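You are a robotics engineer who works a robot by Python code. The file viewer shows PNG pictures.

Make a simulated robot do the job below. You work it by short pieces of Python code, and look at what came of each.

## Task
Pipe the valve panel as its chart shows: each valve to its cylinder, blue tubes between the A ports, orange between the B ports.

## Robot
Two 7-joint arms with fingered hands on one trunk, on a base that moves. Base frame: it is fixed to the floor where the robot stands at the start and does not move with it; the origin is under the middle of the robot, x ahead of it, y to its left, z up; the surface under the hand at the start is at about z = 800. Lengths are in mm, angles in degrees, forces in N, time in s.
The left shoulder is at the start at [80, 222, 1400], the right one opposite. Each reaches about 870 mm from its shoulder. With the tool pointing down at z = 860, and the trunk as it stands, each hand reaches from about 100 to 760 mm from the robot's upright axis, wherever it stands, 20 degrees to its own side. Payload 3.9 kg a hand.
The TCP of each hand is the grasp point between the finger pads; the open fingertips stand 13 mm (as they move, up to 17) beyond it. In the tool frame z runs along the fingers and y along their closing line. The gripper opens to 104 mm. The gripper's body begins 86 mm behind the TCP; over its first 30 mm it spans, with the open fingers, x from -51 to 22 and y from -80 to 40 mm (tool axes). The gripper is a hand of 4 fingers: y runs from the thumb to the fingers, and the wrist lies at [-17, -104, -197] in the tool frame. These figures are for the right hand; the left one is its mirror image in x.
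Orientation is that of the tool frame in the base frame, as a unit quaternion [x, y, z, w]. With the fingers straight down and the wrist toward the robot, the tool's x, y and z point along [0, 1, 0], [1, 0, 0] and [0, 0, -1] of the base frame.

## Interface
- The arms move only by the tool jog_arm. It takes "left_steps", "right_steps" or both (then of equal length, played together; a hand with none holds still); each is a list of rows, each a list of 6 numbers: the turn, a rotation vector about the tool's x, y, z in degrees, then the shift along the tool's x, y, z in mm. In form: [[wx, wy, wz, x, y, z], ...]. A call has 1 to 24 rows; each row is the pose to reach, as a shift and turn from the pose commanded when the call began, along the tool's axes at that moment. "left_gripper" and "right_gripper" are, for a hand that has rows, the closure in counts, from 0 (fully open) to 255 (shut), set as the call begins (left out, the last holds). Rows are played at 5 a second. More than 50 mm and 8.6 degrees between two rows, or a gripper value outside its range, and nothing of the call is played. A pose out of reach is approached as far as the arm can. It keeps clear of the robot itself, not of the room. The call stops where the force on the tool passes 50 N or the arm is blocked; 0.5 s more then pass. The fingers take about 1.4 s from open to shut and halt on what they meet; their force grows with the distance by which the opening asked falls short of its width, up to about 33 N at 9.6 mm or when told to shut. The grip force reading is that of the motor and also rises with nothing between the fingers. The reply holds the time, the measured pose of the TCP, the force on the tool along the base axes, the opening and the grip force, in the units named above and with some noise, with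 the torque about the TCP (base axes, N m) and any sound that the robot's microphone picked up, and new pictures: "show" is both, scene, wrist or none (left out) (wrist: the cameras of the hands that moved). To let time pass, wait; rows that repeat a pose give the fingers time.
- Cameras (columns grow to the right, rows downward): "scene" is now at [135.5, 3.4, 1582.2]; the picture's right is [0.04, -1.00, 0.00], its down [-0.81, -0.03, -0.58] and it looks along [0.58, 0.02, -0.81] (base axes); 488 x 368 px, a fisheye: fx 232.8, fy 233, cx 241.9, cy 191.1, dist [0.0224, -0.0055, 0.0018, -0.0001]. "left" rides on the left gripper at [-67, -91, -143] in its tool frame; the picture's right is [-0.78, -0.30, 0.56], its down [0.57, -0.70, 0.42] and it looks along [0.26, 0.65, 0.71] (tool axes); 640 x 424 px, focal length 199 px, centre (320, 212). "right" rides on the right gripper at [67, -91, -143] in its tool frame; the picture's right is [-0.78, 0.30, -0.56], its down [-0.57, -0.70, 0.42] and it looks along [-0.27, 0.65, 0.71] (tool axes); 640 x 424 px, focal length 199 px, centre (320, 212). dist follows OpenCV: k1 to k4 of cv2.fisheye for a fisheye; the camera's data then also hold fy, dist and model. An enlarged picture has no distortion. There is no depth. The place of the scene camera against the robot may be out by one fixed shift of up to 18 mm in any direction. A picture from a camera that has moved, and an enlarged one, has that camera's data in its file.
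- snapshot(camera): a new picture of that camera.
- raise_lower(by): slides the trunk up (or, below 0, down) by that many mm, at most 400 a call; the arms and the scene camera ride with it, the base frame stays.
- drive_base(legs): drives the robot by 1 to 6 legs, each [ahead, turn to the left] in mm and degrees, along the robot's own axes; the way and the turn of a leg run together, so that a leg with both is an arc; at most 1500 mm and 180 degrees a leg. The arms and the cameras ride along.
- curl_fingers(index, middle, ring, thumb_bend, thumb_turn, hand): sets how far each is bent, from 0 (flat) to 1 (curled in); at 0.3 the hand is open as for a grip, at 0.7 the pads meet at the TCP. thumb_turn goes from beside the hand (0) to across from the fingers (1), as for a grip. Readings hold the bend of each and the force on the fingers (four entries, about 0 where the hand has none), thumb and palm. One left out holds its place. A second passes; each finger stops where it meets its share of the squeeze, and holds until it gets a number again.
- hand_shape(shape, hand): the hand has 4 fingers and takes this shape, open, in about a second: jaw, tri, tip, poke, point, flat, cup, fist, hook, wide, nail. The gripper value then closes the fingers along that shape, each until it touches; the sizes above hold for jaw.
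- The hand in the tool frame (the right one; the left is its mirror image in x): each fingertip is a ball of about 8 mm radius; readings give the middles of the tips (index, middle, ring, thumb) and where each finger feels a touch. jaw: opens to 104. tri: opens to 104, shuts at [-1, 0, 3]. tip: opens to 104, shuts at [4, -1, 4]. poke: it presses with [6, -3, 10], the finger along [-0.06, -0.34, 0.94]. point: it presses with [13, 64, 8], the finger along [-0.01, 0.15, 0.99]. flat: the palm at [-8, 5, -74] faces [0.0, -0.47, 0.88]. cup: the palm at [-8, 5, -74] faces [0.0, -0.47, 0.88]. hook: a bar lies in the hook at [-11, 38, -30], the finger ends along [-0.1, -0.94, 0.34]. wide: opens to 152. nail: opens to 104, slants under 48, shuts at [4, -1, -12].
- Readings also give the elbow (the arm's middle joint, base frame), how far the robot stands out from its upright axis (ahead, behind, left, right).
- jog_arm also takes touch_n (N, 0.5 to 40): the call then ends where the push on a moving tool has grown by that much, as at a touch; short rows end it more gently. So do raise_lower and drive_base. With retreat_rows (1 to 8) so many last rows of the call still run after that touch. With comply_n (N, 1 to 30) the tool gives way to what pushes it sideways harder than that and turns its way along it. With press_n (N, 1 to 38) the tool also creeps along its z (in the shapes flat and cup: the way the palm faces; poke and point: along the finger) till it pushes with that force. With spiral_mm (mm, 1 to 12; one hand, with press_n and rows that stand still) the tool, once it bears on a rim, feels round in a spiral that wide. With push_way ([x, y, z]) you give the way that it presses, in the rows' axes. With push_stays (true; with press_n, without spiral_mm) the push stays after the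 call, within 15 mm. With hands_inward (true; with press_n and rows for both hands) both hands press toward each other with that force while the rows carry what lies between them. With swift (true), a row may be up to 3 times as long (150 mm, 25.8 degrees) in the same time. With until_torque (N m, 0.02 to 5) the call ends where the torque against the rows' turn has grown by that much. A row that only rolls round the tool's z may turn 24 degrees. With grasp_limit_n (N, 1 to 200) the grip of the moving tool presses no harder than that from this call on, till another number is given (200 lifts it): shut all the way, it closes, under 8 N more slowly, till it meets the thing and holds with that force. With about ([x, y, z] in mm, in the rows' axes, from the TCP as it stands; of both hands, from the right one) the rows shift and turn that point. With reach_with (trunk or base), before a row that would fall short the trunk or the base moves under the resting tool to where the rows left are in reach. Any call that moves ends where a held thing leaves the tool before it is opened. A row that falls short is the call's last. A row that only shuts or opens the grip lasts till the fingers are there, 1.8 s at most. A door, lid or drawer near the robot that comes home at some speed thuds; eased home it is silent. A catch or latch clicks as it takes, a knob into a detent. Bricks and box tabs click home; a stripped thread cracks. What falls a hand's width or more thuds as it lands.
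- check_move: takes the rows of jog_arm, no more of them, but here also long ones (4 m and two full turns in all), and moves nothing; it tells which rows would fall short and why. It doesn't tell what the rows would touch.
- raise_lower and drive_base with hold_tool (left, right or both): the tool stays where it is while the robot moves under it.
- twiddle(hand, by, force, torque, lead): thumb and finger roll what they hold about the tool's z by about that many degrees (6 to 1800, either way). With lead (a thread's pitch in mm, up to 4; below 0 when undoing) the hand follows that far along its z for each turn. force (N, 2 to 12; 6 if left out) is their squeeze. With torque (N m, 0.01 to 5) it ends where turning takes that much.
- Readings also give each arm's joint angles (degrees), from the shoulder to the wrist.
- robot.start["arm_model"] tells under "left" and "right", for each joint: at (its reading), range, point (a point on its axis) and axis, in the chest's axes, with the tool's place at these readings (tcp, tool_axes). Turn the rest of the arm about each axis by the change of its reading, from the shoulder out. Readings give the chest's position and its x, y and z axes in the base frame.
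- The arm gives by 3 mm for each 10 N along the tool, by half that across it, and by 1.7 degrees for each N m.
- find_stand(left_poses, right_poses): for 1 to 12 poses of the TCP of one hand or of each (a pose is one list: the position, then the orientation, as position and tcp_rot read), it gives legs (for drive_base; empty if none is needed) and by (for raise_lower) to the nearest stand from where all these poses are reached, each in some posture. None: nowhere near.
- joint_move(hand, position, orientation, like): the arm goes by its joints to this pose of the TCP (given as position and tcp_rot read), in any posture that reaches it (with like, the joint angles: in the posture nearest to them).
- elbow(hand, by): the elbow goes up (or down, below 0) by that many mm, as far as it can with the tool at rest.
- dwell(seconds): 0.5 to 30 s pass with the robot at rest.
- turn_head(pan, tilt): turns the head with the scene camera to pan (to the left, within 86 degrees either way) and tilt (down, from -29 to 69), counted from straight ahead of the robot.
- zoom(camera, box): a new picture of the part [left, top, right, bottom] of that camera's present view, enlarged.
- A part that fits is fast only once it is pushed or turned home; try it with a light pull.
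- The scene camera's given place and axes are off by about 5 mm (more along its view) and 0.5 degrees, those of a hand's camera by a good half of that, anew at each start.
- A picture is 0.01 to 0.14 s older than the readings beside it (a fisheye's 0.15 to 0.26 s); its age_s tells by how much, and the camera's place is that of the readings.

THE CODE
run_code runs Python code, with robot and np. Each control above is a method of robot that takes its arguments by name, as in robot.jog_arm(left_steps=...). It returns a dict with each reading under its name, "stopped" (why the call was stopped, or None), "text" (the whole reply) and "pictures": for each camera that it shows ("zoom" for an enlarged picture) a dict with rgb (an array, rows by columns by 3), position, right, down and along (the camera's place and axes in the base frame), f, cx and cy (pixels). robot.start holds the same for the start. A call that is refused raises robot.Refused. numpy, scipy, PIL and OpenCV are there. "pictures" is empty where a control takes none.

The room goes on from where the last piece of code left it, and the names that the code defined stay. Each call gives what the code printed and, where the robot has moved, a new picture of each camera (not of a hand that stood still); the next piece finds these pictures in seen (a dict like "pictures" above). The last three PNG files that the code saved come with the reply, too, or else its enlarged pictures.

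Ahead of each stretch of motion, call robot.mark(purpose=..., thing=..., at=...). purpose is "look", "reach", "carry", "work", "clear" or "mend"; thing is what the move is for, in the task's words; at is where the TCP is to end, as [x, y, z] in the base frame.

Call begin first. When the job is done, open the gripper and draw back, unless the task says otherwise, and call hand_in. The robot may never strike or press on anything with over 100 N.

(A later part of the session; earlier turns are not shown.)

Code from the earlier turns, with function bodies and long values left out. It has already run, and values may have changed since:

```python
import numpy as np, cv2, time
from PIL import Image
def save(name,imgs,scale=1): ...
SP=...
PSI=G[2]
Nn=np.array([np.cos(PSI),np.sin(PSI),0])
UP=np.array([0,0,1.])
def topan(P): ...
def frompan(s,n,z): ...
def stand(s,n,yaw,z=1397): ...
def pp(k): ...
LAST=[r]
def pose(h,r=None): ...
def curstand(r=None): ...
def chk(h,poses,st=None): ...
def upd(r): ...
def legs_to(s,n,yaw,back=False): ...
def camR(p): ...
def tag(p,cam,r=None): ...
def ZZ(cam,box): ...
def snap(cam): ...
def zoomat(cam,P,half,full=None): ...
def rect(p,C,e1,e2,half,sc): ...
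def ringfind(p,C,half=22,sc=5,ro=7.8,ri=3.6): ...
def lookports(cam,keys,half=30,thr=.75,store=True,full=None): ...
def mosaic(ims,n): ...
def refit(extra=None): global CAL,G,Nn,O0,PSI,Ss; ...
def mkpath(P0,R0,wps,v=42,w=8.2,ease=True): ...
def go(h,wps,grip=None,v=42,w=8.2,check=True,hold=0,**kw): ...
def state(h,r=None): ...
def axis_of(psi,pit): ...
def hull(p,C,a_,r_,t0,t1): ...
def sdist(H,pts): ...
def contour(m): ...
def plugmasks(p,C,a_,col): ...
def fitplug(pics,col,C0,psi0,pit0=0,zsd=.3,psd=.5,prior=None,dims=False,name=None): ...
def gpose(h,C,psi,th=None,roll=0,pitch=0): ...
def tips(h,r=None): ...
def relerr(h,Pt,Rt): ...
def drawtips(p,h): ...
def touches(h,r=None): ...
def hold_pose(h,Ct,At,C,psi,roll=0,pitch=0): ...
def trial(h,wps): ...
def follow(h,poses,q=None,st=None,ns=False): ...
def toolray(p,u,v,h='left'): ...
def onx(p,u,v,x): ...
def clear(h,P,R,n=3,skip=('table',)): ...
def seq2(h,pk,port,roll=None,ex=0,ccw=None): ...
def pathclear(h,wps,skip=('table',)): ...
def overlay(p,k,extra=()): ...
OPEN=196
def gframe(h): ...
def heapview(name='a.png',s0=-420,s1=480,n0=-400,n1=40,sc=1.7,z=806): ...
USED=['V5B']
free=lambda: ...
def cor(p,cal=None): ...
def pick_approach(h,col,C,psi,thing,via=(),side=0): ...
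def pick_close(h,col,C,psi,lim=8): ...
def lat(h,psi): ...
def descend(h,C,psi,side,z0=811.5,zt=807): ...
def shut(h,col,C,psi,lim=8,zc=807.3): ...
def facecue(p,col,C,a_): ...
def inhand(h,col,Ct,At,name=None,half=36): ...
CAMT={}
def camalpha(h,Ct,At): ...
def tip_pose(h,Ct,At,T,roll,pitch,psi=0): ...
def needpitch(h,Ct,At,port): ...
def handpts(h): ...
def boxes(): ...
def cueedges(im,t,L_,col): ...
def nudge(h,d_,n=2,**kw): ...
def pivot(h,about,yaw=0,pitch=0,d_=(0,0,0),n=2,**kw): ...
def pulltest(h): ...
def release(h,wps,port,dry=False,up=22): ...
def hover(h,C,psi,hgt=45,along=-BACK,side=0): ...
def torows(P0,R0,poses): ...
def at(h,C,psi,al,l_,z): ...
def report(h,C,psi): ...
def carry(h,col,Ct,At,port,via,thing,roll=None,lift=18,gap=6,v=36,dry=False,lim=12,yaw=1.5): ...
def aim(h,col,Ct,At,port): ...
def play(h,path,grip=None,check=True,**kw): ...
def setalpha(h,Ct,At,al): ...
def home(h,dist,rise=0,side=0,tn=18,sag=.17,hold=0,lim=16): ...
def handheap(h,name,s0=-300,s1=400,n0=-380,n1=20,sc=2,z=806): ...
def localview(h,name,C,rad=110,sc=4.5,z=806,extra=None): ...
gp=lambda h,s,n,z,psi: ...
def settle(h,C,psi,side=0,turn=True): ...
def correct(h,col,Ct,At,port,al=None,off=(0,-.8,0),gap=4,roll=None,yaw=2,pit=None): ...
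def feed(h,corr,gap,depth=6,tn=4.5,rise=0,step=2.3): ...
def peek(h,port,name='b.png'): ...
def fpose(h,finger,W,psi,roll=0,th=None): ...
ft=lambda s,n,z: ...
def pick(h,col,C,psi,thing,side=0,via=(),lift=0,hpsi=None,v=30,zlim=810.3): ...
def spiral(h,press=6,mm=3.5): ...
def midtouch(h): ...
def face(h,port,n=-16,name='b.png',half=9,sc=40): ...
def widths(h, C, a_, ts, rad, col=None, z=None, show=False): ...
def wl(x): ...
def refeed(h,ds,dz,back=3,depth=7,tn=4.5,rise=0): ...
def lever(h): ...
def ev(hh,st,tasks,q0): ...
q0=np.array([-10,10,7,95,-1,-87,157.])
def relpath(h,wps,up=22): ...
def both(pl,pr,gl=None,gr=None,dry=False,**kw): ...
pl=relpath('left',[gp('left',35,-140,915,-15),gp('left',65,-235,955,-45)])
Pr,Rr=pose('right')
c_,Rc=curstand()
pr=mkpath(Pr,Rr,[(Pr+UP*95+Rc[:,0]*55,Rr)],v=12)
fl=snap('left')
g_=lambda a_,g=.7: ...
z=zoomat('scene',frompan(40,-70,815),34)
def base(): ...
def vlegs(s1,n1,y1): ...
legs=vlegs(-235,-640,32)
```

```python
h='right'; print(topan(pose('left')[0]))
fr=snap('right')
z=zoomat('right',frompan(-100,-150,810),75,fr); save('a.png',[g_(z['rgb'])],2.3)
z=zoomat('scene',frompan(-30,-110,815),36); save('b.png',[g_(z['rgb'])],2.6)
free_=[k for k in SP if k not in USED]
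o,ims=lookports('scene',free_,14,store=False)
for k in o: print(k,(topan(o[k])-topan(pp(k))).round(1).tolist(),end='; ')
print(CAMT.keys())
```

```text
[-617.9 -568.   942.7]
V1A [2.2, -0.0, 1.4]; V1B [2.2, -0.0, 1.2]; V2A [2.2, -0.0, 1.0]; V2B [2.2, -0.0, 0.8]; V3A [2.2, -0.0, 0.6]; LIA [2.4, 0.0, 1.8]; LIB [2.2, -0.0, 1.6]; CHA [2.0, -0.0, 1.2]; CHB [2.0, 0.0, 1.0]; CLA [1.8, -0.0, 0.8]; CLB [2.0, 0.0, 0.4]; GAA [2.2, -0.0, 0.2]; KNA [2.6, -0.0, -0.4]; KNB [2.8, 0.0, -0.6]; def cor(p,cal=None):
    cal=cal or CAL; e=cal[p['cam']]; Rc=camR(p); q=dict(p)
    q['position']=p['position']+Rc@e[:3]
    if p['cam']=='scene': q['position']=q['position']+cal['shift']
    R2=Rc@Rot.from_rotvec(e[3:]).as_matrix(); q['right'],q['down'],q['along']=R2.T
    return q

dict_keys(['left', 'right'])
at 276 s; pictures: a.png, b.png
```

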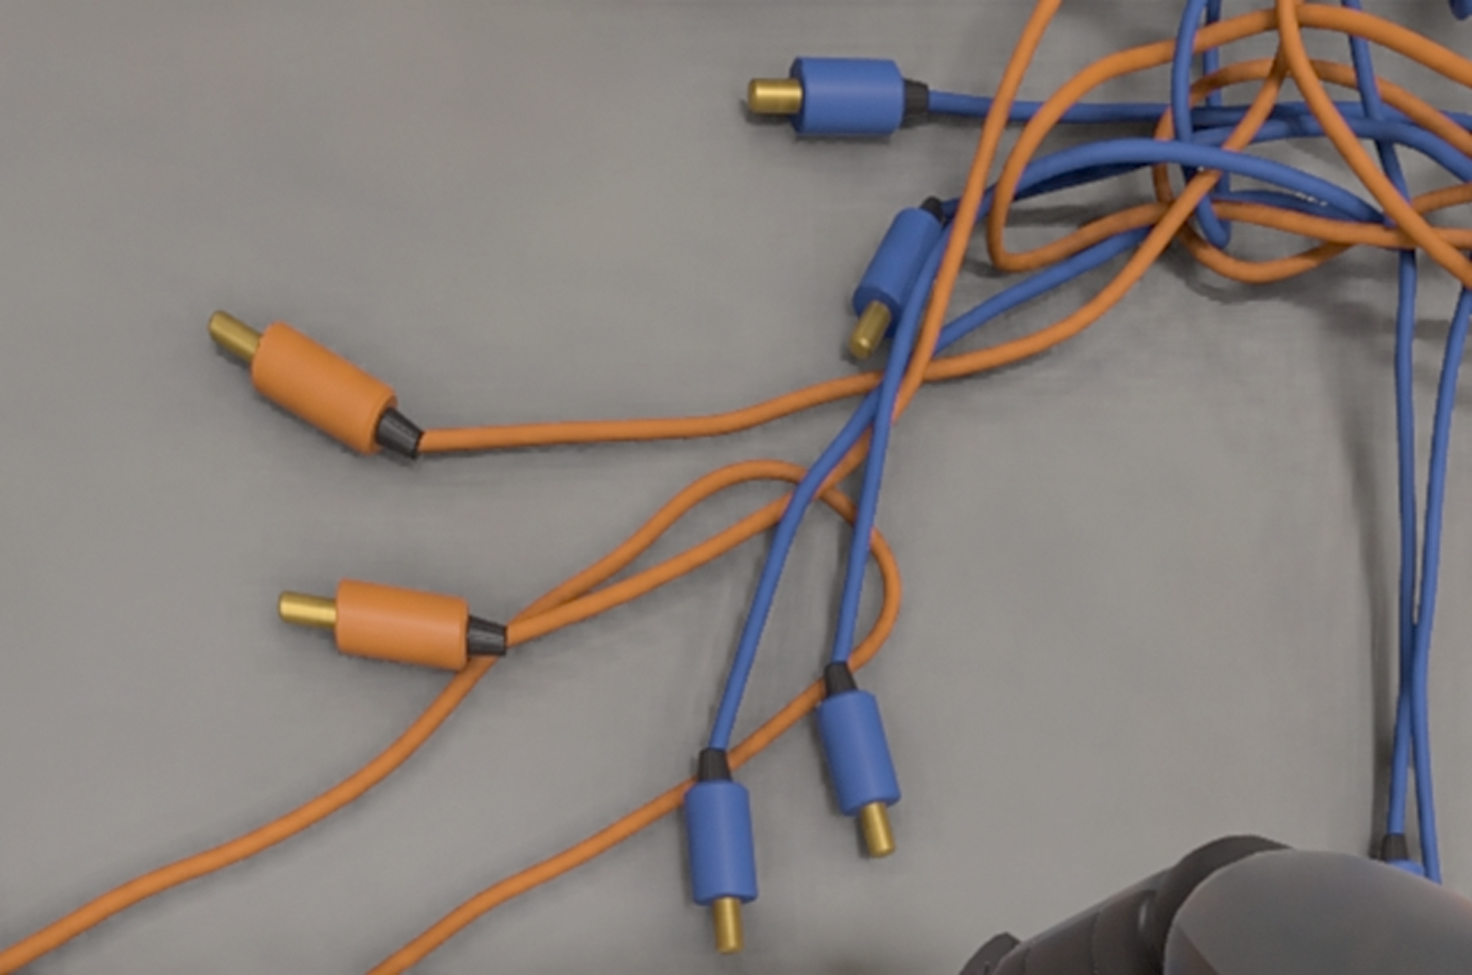

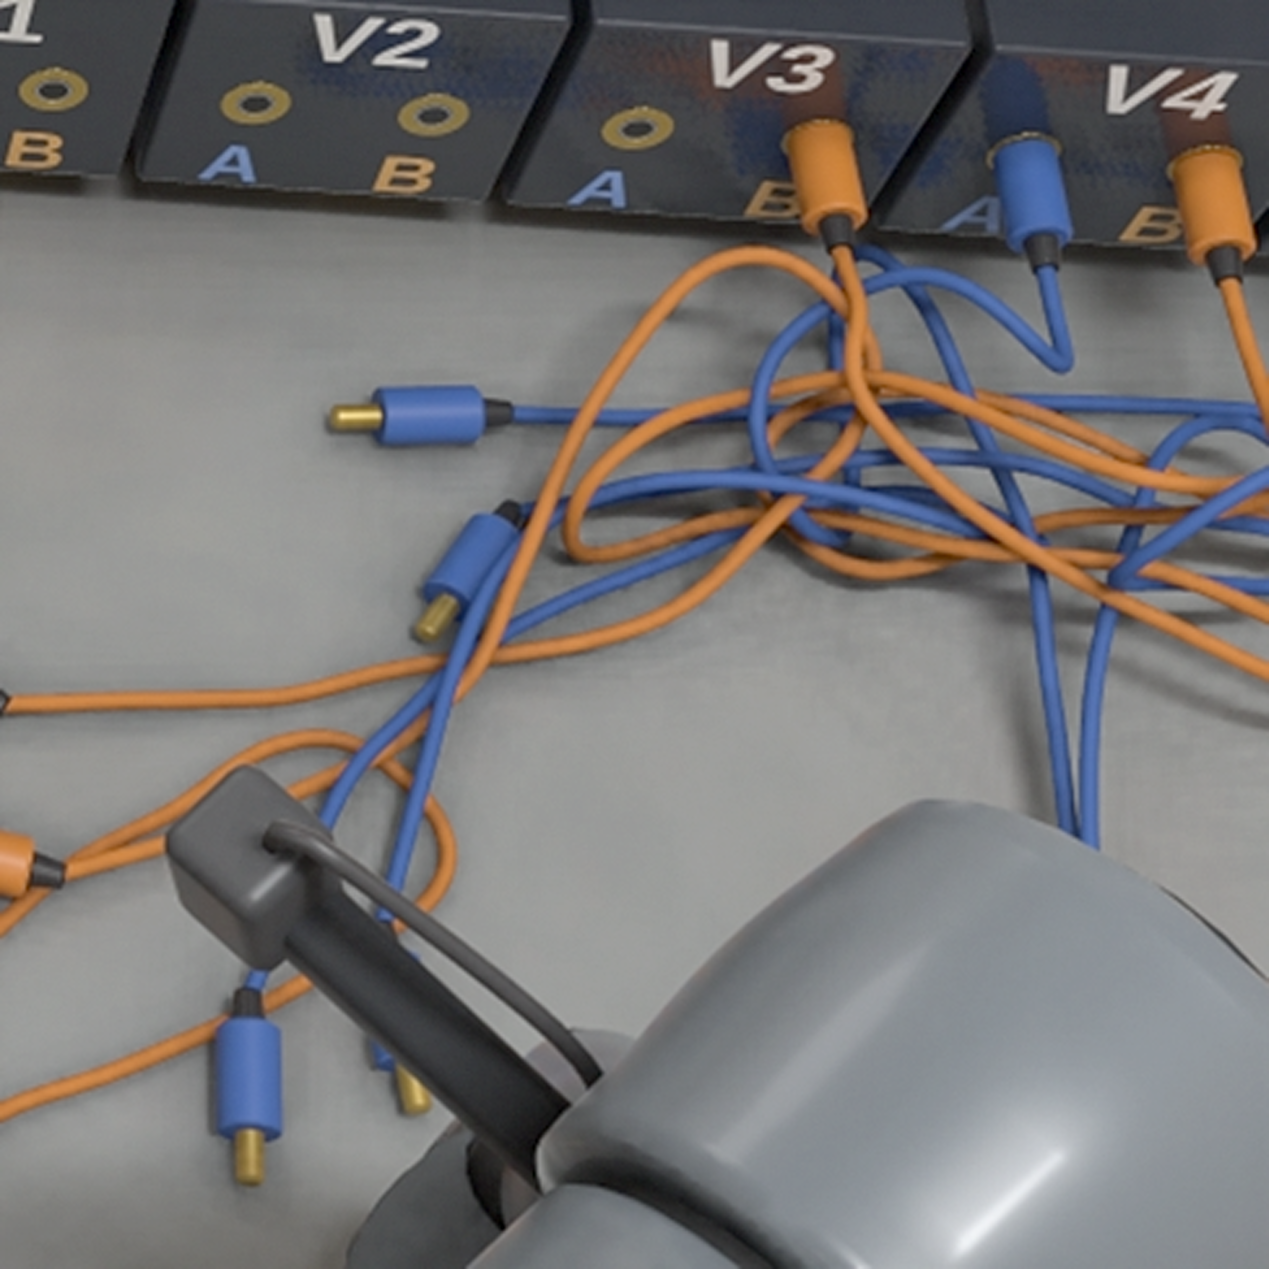

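```python
z=zoomat('right',frompan(20,-65,815),35.4,fr); save('a.png',[g_(z['rgb'],.8)],2.4)
z=zoomat('right',frompan(125,-70,815),35.4,fr); save('b.png',[g_(z['rgb'],.8)],2.4)
z=zoomat('scene',frompan(85,-65,815),31); save('c.png',[g_(z['rgb'],.8)],3)
```

```text
at 276 s; pictures: a.png, b.png, c.png
```

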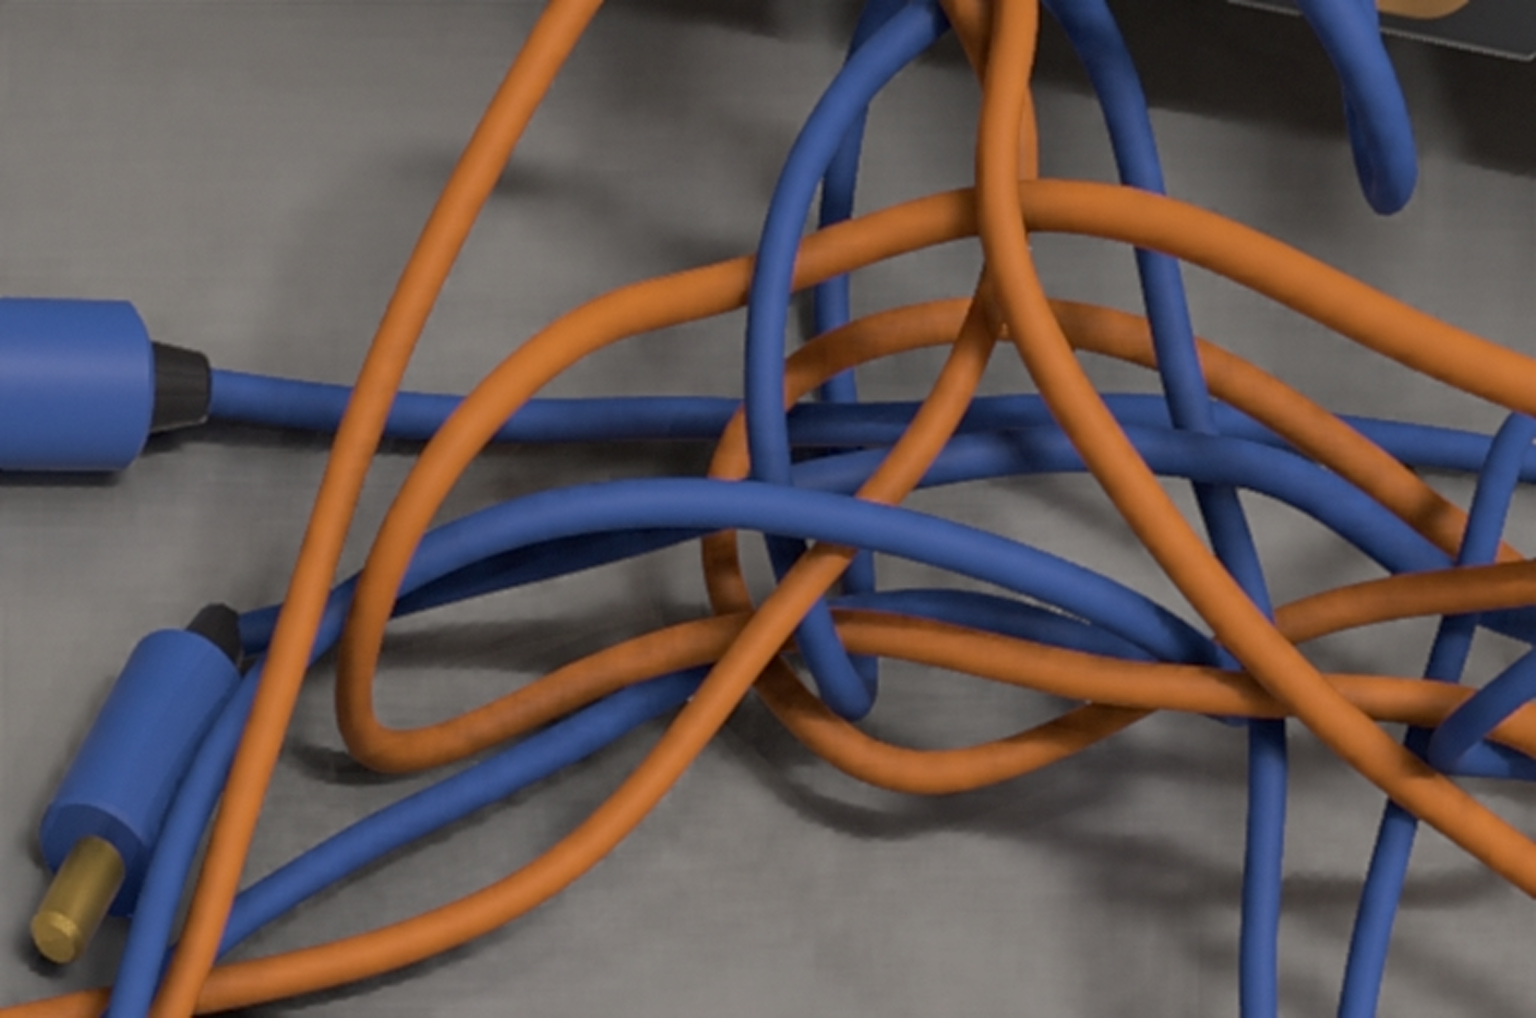

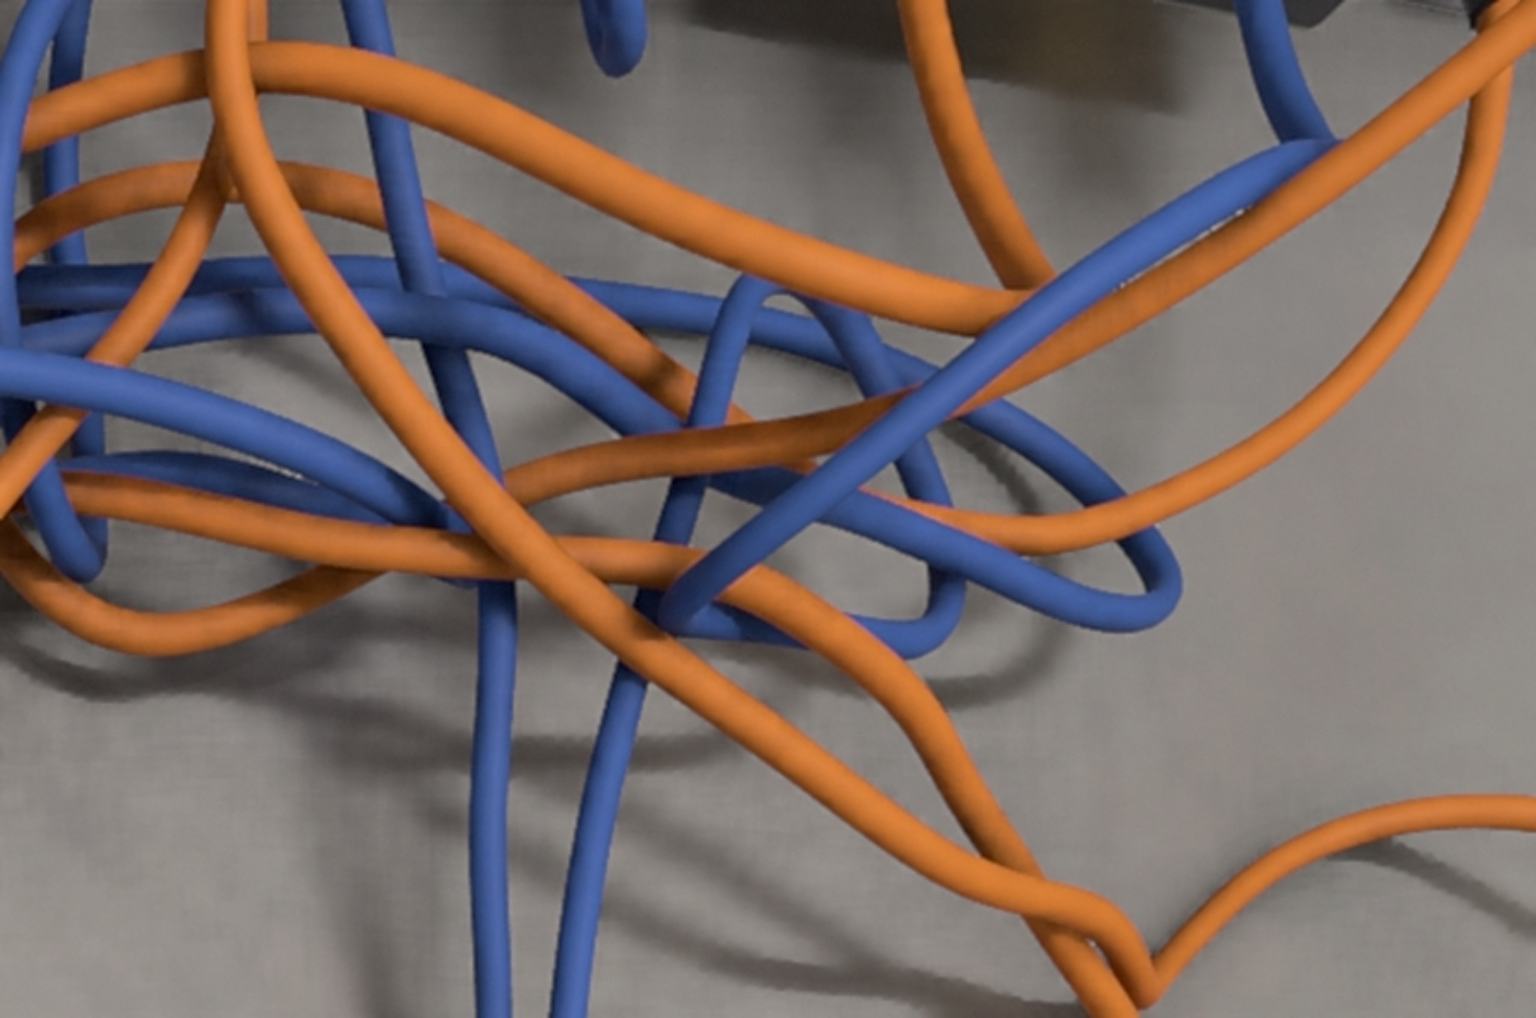

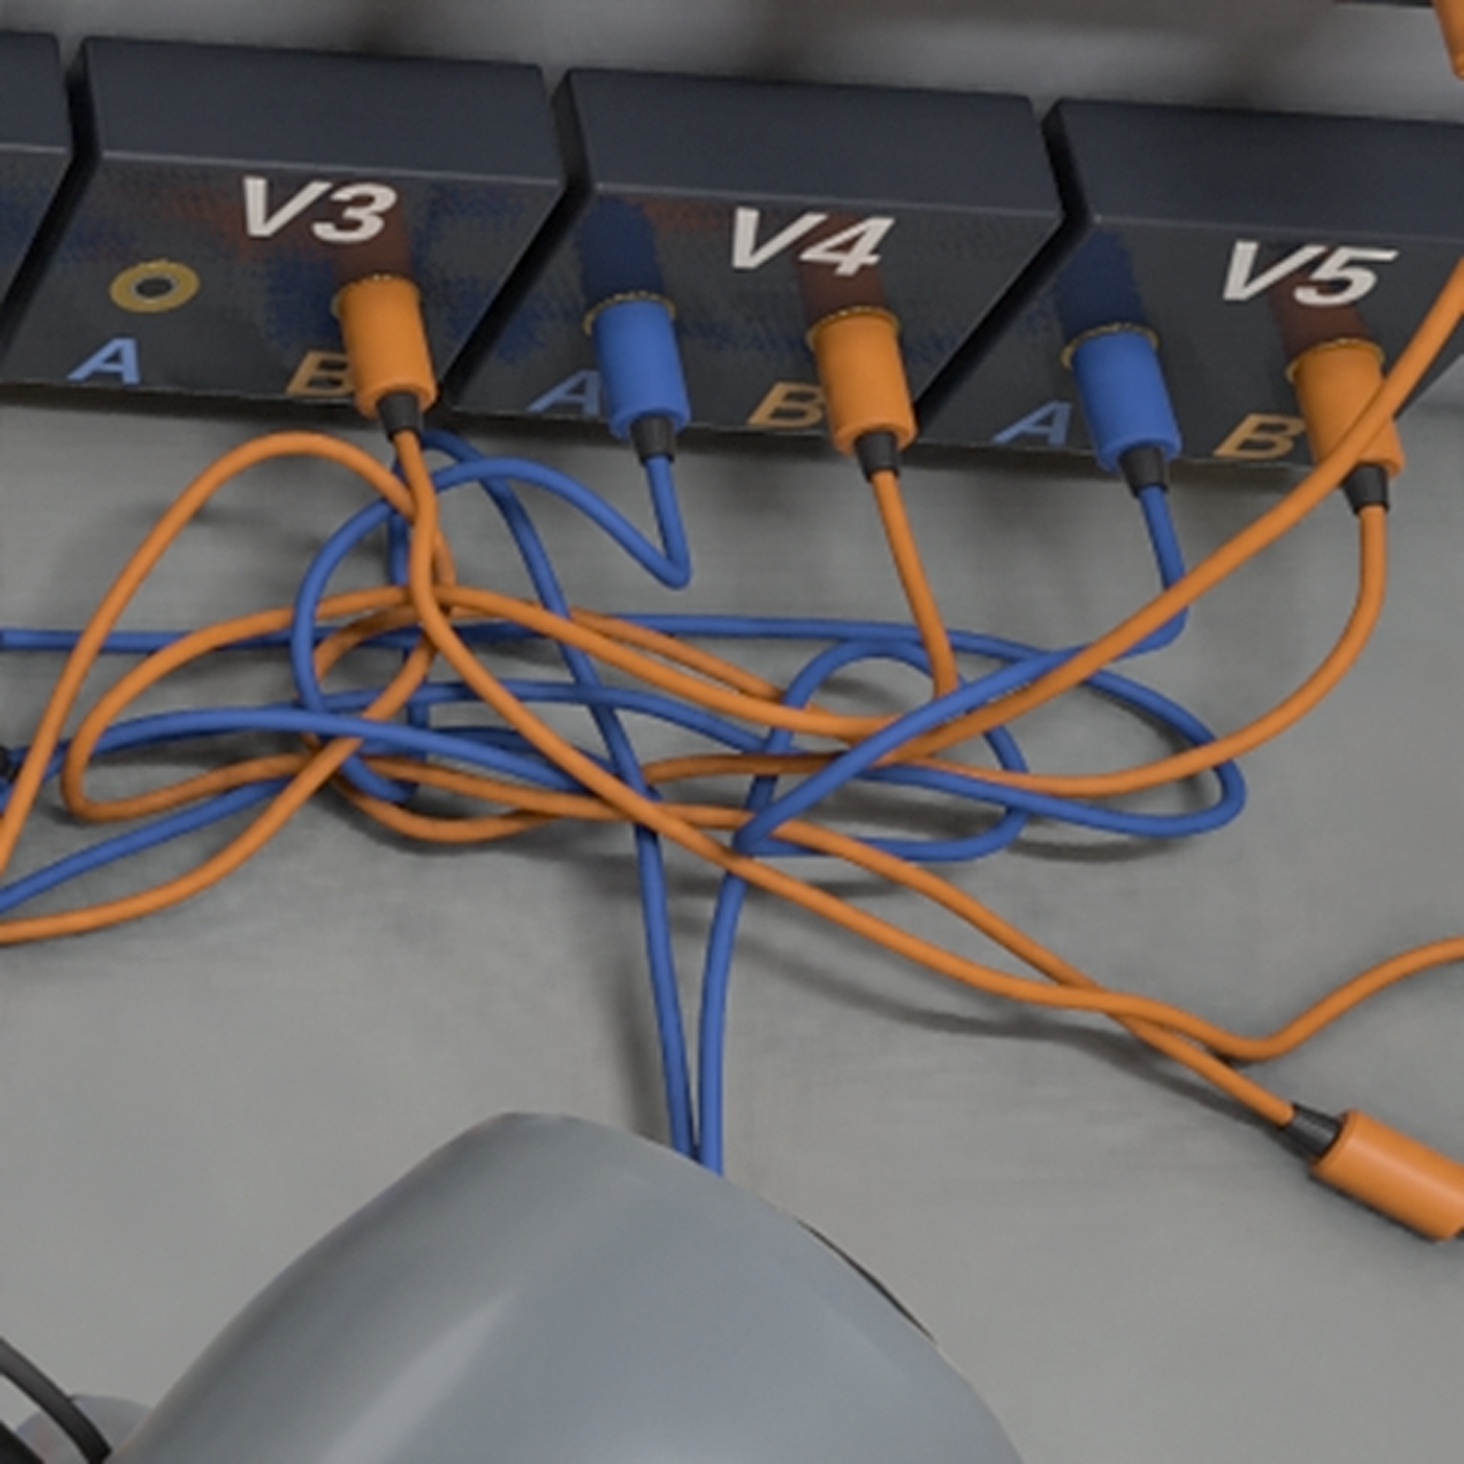

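```python
h='right'
C,psi,_,cst=fitplug([zoomat('scene',frompan(-183,-128,807),30),zoomat(h,frompan(-183,-128,807),36,fr)],'O',frompan(-183,-128,807),57,name='a.png'); print(topan(C),psi,cst)
for yw in (33,15,0): print(yw,ev('left',stand(-235,-639,yw,1400),[((-260,-65,-90),'LIA')],q0))
P,R=pose(h); F_,c_=gframe(h); 
wps=[gp(h,-150,-230,895,75),hover(h,C,psi,50)]
print(chk(h,wps+seq2(h,(*topan(C)[:2],psi),'V1B',roll=28)[1:]))
for q,e in follow(h,mkpath(P,R,wps))[::2]: print(q.round(0),round(e,1))
```

```text
[-180.2 -130.1  806.8] 58.43119243870683 80.55988190255805
33 ['LIA e299 m0 J6 -61 J7 154']
15 ['LIA e0 m19 J6 -86 J7 150']
0 ['LIA e0 m19 J6 -93 J7 152']
ok
[-55.  16. -19. 135. -10. -70.  87.] 0.0
[-54.  13. -19. 127. -25. -53.  93.] 0.0
[-44.   5. -16. 115. -38. -48. 101.] 0.0
[-31.  -2. -11. 102. -43. -53. 108.] 0.0
at 276 s; pictures: scene, a.png
```

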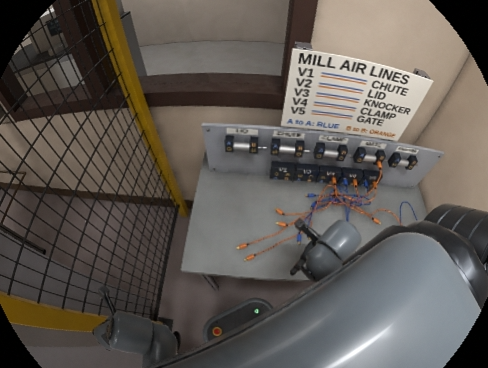

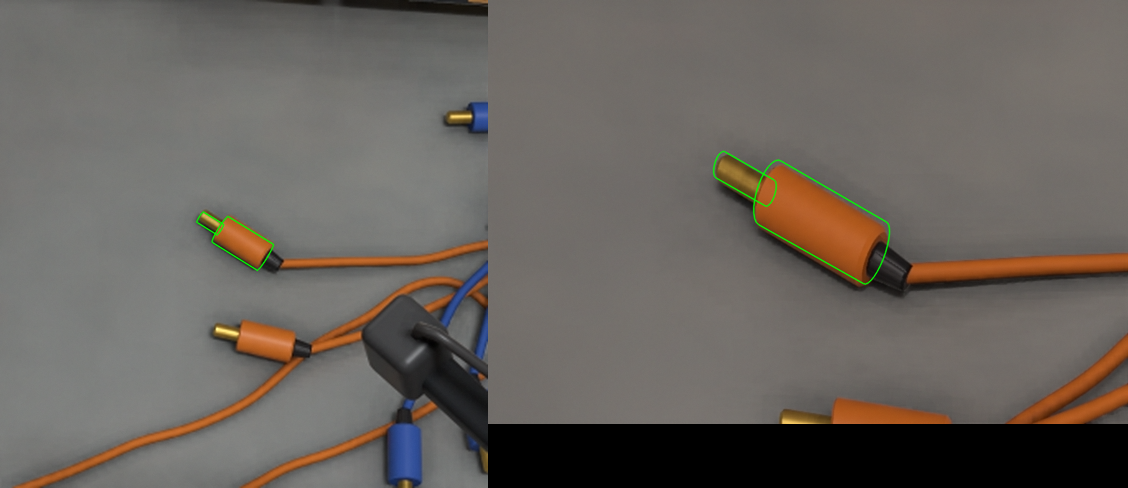

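```python
robot.mark(purpose='reach',thing='orange plug for V1 B',at=C.tolist())
r=upd(robot.hand_shape(shape='nail',hand='right'))
r=go(h,wps,grip=OPEN); state(h)
fr=snap(h); o,ims=lookports(h,['V1A','V1B','V2A','V2B','V3A','LIA','LIB','CHA','CHB','CLA'],36,store=False,full=fr)
for k in o: print(k,(topan(o[k])-topan(pp(k))).round(1).tolist(),end='; ')
Image.fromarray(mosaic(ims,5)).save('b.png') if ims else None
C,psi,_,cst=fitplug([zoomat(h,C,36)],'O',C,psi,name='a.png'); print(topan(C),psi,cst)
```

```text
t 278.9 tcp [-186.5 -151.1  842.2] F(s,n,z) [-0.3 -0.4 -0.2] w 23.8 gf 0.0 ff [0.0, 0.1, 0.1, 0.1, 0.0, 0.1]
  tips [[8.4, 16.4, -11.8], [-11.3, -4.1, -47.9], [-29.5, -6.8, -53.6], [1.6, -21.7, -14.5]] q [-29  12 -20 103 -37 -60 120] elbow [  17.1 -538.2 1116.1]
  | right joints allow a turn about the tool's z of: [60.0, -90.0]
V1A [0.4, -0.0, -2.6]; V1B [1.0, -0.0, -2.4]; V2A [1.6, -0.0, -2.0]; V2B [2.0, 0.0, -1.8]; V3A [2.2, -0.0, -1.6]; CLA [1.8, -0.0, -1.6]; [-182.  -132.9  806.7] 56.88910655971156 2.136198944853968
at 279 s; pictures: scene, right, b.png, a.png
```

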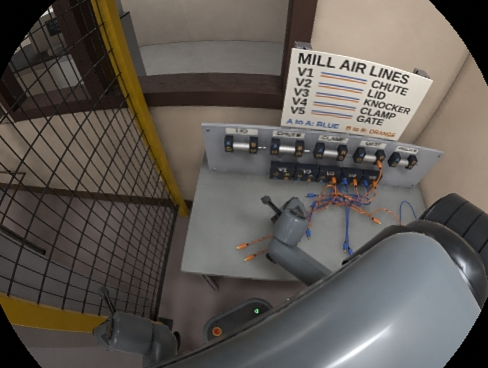

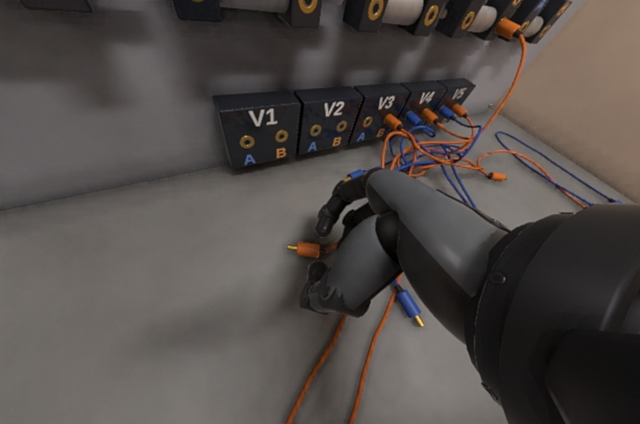

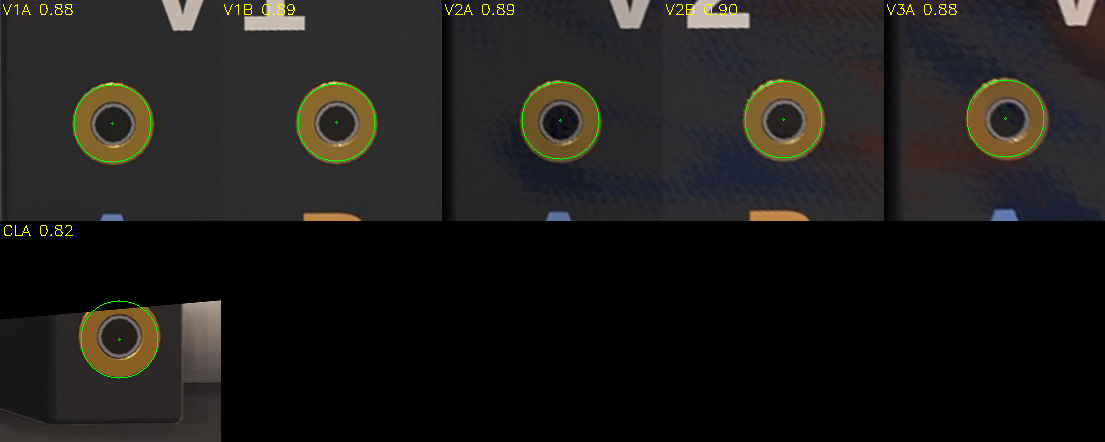

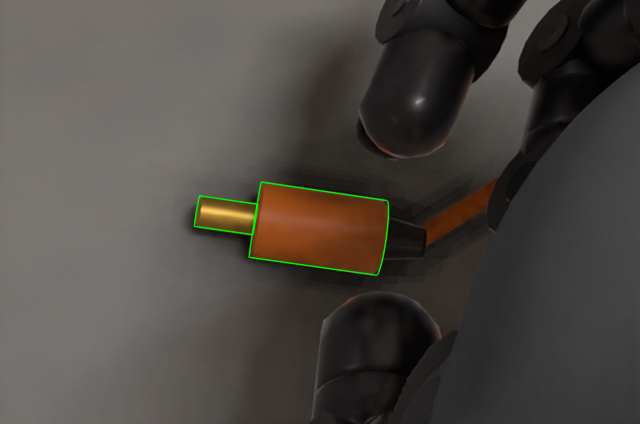

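```python
o,ims=lookports(h,['V1A','V1B','V2A','V2B','V3A'],36,store=True,full=fr)
refit()
o,ims=lookports(h,['V1A','V1B','V2A','V2B','V3A'],36,store=False,full=fr)
for k in o: print(k,(topan(o[k])-topan(pp(k))).round(1).tolist(),end='; ')
C,psi,_,cst=fitplug([zoomat(h,C,36)],'O',C,psi); print(topan(C),psi,cst)
Ct,At,C,psi=pick(h,'O',C,psi,'orange plug for V1 B',side=2)
```

```text
G [744.  203.4   0.4 855.  975.3  90.   21.  150.   40.  -29.9  -0.2] 21.61 sd [1.  0.6 1.2] rms 0.64
{'scene': ([-2.0, -0.2, 2.1], [-0.17, 0.07, 0.31]), 'left': ([2.4, 0.7, 0.5], [-0.1, 0.14, -0.11]), 'right': ([0.9, -3.2, -2.8], [0.22, 0.24, 0.05]), 'shift': ([1.4, 15.1, -10.3], [])}
V1A [0.0, 0.0, -0.4]; V1B [0.2, -0.0, -0.4]; V2A [0.2, -0.0, -0.2]; V2B [0.4, -0.0, 0.0]; V3A [0.4, -0.0, 0.0]; [-181.9 -130.9  806.8] 56.93627917954139 2.380482054325263
plug [-180.9 -129.6  806.8] 56.6 17.9
STOPPED: stopped in row 6 (right hand): the force on the tool changed by as much as was asked; the commanded pose now lies on the row's line, as far along as the tool got
tips z [807.7 809.2] lat [ 21.1 -19.5] along [-5.8 -3.5] [[-166.5, -119.9, 800.2], None, None, [-183.5, -144.3, 799.5]] [0.3, 0.1, 0.1, 0.0, 0.5, 0.0]
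t 283.8 tcp [-178.7 -132.   795.7] F(s,n,z) [-0.2  0.2  3.6] w 8.5 gf 7.5 ff [5.9, 0.1, 0.1, 0.0, 9.2, 0.1]
  tips [[7.4, 9.0, -12.7], [-11.6, -4.0, -55.6], [-30.2, -5.1, -62.8], [-0.1, -14.8, -14.5]] q [-24  12 -18  91 -38 -54 126] elbow [   6.8 -515.4 1107.7]
  | right joints allow a turn about the tool's z of: [120.0, -80.0]
[[-175.4, -128.8, 809.9], None, None, [-181.1, -140.3, 806.3]]
plug [-180.8 -129.7  807.3] 57.9 19.4
[ 7.6 -1.1 -9.3] [0.865, -0.286, 0.411]
at 284 s; pictures: scene, right, a.png, b.png
```

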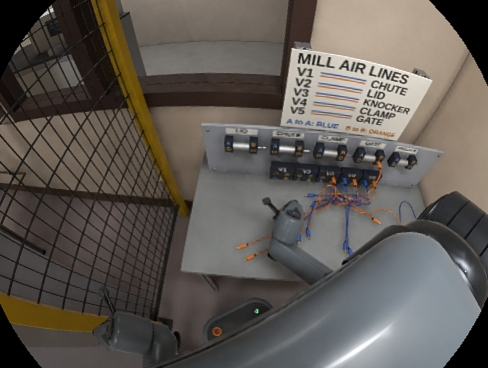

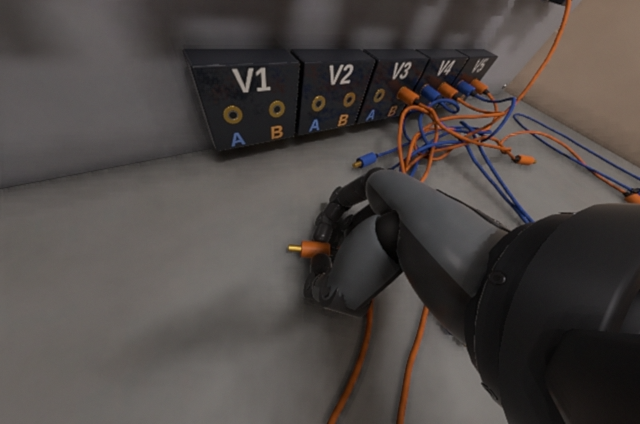

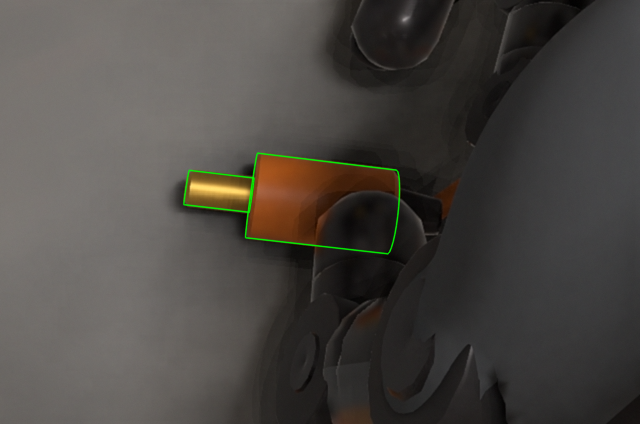

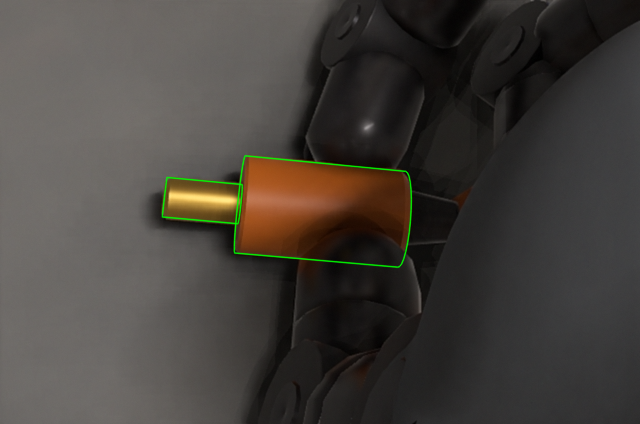

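```python
via=[(-225,-122,832,62,0),(-262,-118,842,55,.1),(-210,-112,864,25,.6),(-163,-75,862,5,1)]
r=carry(h,'O',Ct,At,'V1B',via,'orange plug to V1 B',lim=10,lift=12,gap=7)
if r: Ct,At=aim(h,'O',Ct,At,'V1B')
```

```text
pitch 0 rows 12 clear (9.2, 'cam', 'CHB') seated [(-0.3, 'cam', 'board'), (-0.1, 'thip', 'valves'), (8.7, 'cam', 'CHB')]
t 286.6 tcp [-166.9  -31.3  841.3] F(s,n,z) [-1.1 -0.8 -0.2] w 5.3 gf 4.6 ff [7.7, 0.0, 0.0, 0.0, 7.8, 0.0]
  tips [[7.6, 7.2, -12.2], [-10.9, -2.7, -56.7], [-29.9, -3.6, -64.1], [-1.2, -14.6, -12.3]] q [ -2  13  -3  89   0 -85 156] elbow [ -41.9 -412.4 1097.1]
  | right joints allow a turn about the tool's z of: [120.0, -120.0]
inhand: C [-163.   -26.7  853.5] psi 2.7 pit 1.3 cost 20.6 tip [-164.1   -4.   854.1] Ct [ 8.4 -4.8 -9.6] d 0.59 alpha 4.3 (was 3.5) pinch at -5.6
port [-159.1    0.   855. ] touch [[-157.3, -32.3, 850.9], None, None, [-168.8, -32.2, 856.3]]
at 287 s; pictures: scene, right, a.png
```

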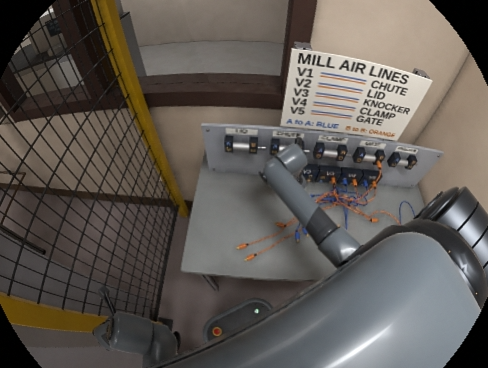

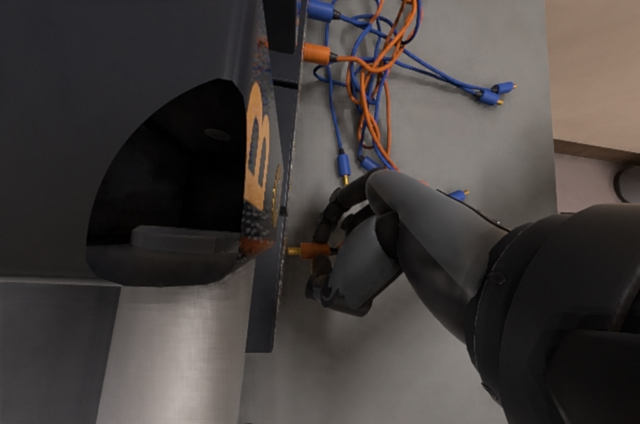

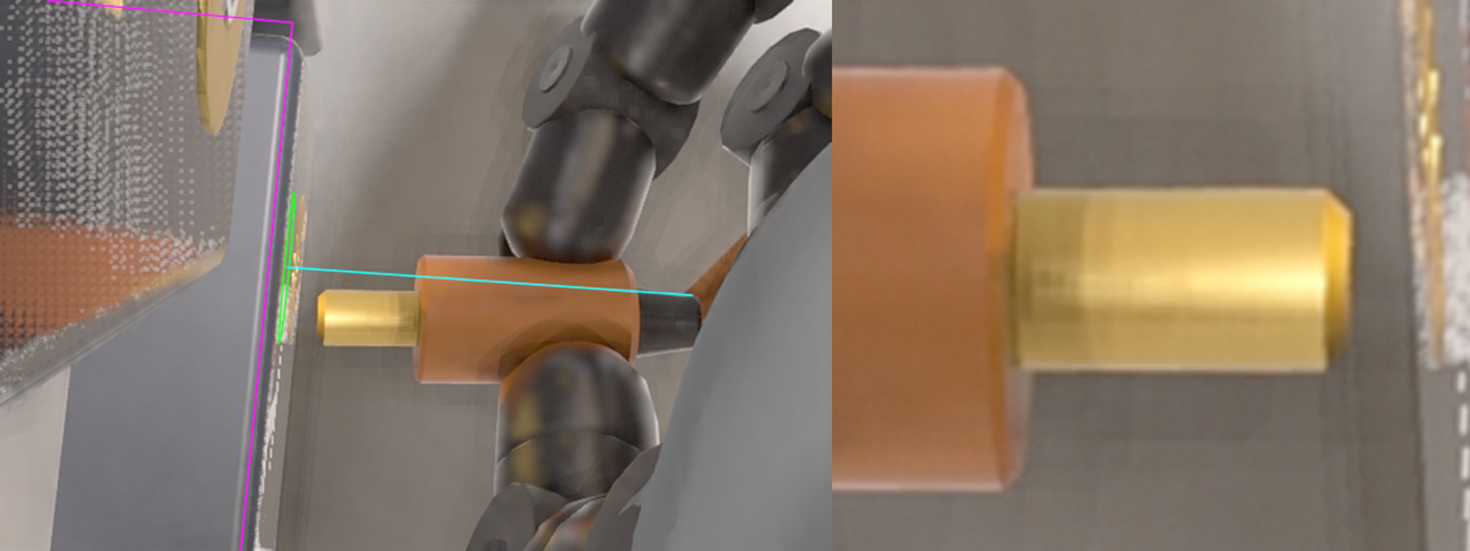

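```python
def wcue(h,Ct,At):
    P,R=pose(h); C=P+R@Ct; a_=R@At; Cf=C+a_*11.9; z=cor(zoomat(h,Cf,36))
    b=widths(h,Cf,a_,(-7,-1.5),6.93,z=z); p=widths(h,Cf,a_,(3,9),2.95,z=z)
    print('width cue: body z %.1f pin z %.1f'%(Cf[2]+b[2]*(np.median(b[1])/13.86-1),(Cf+a_*6)[2]+p[2]*(np.median(p[1])/5.95-1)),'cam',topan(z['position']),'level alpha %.1f'%np.degrees((topan(z['position'])[1]-topan(Cf)[1])/b[2]),'midtouch',topan(midtouch(h)))
wcue(h,Ct,At)
robot.mark(purpose='work',thing='orange plug into V1 B',at=(pp('V1B')-Nn*19-UP*11).tolist())
Ct,At=correct(h,'O',Ct,At,'V1B',al=4.1,off=(-.2,-1.1,.6),gap=3.5,yaw=0,pit=.7); wcue(h,Ct,At)
```

```text
width cue: body z 854.0 pin z 854.1 cam [-149.8   -5.6 1024.2] level alpha 3.1 midtouch [-163.   -32.3  853.6]
t 288.0 tcp [-162.6  -30.7  843.6] F(s,n,z) [0.1 0.4 0. ] w 5.7 gf 4.6 ff [5.8, 0.0, 0.1, 0.1, 5.8, 0.0]
  tips [[7.6, 7.2, -12.2], [-10.9, -3.2, -55.2], [-29.5, -4.9, -63.1], [-1.2, -14.6, -12.3]] q [ -2  12  -2  88   0 -87 157] elbow [ -44.8 -409.5 1096.4]
  | right joints allow a turn about the tool's z of: [120.0, -130.0]
pitch 0.7
inhand: C [-157.9  -28.5  855.5] psi -0.2 pit -3.2 cost 19.0 tip [-157.9   -5.8  854.2] Ct [  6.5  -3.3 -10.6] d 0.00 alpha 1.0 (was 4.2) pinch at -3.2
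port [-159.1    0.   855. ] touch [[-152.7, -31.0, 852.6], None, None, [-165.6, -32.4, 859.3]]
width cue: body z 854.9 pin z 856.0 cam [-143.6   -4.2 1025. ] level alpha 4.2 midtouch [-159.1  -31.7  856. ]
at 288 s; pictures: scene, right, a.png
```

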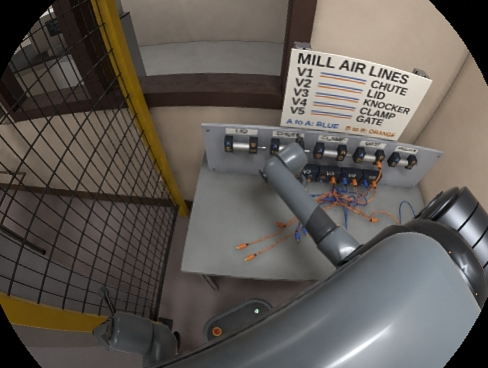

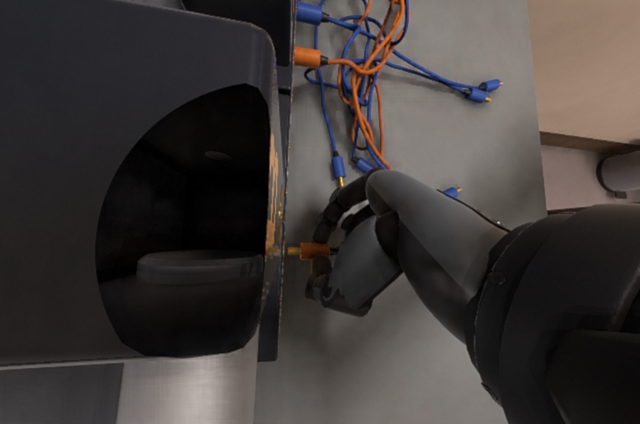

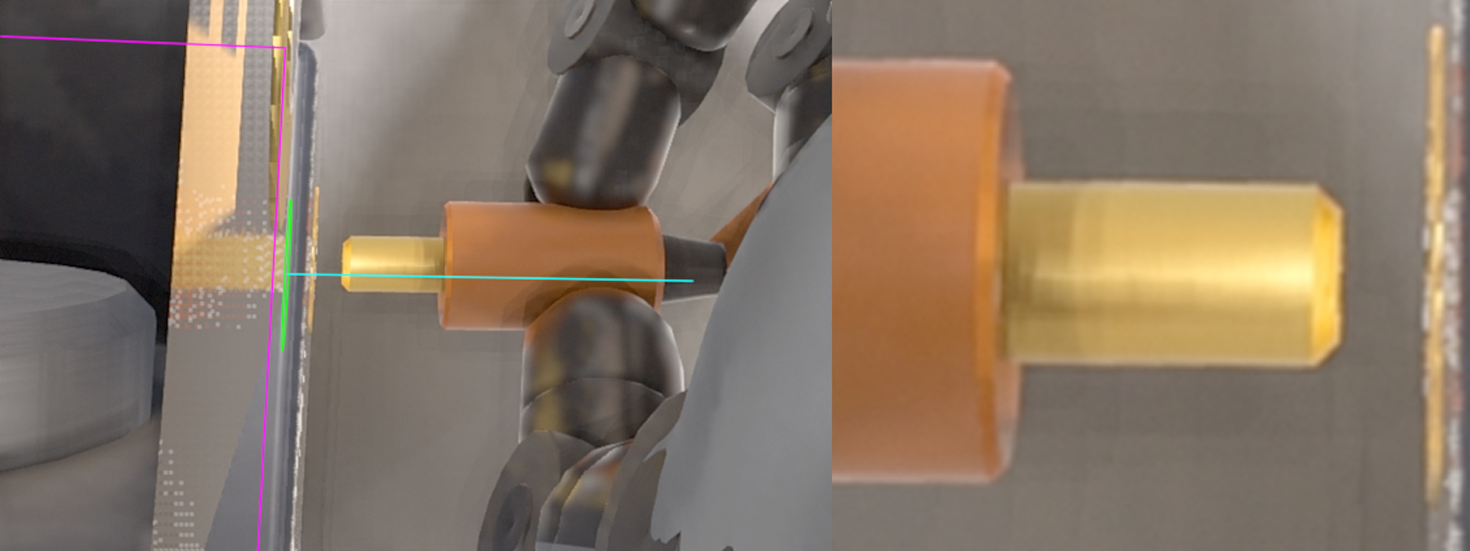

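```python
d=feed(h,(.4,0),2.9,rise=0,depth=7); print(d); lever(h)
```

```text
t 289.5 tcp [-162.6  -24.4  844.7] F(s,n,z) [-0.3 -3.2 -0.2] w 5.7 gf 9.6 ff [7.3, 0.0, 0.0, 0.0, 7.5, 0.0]
  tips [[7.6, 7.2, -12.2], [-11.0, -1.8, -56.2], [-31.2, -3.7, -63.1], [-1.2, -14.6, -12.3]] q [  0  13  -2  87   0 -86 157] elbow [ -48.8 -402.8 1096.6]
  | right joints allow a turn about the tool's z of: [120.0, -130.0]
moved [-0.1  6.4  1.1] [[-152.5, -25.8, 855.6], None, None, [-164.3, -25.3, 858.5]]
3.469193418650337
F [-0.3 -3.2 -0.2] T [0.06, -0.01, -0.01] acts at (ds,dz) from tcp 3.0 19.0
at 290 s; pictures: scene, right
```

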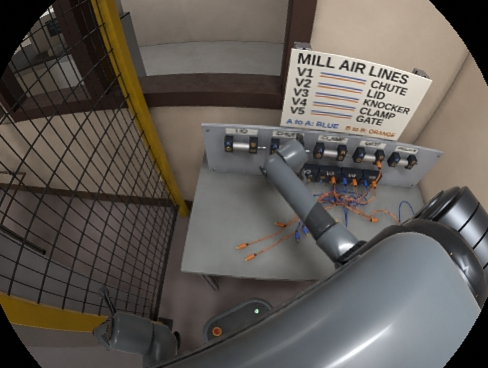

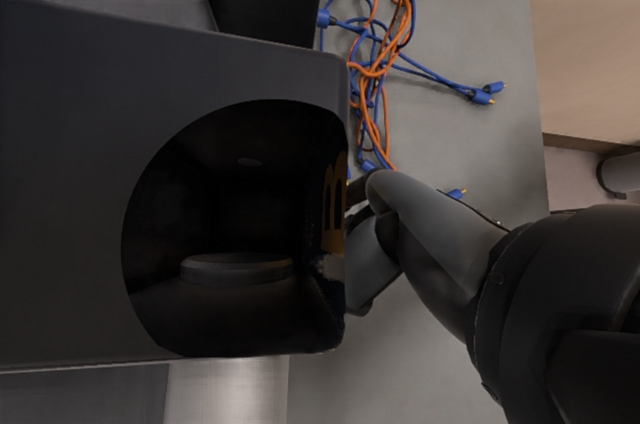

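```python
ok=home(h,14,rise=-.8,side=0,tn=13,sag=.1); print(ok); lever(h)
```

```text
t 291.6 tcp [-161.2  -17.   844.1] F(s,n,z) [  0.1 -14.9  -0.1] w 5.0 gf 15.9 ff [14.8, 0.0, 0.0, 0.0, 17.3, 0.0]
  tips [[8.0, 7.0, -12.2], [-11.7, -2.6, -57.0], [-29.6, -3.7, -65.1], [-4.7, -14.2, -14.6]] q [  1  13  -1  85   1 -86 156] elbow [ -53.3 -392.6 1100.4]
  | right joints allow a turn about the tool's z of: [110.0, -130.0]
moved [ 1.4  7.4 -0.6] turn [-0.1  0.1 -0.1] [[-151.3, -18.6, 853.5], None, None, [-164.4, -20.1, 858.2]]
False
F [  0.1 -14.9  -0.1] T [0.17, 0.03, -0.09] acts at (ds,dz) from tcp 6.0 12.0
at 292 s; pictures: scene, right
```

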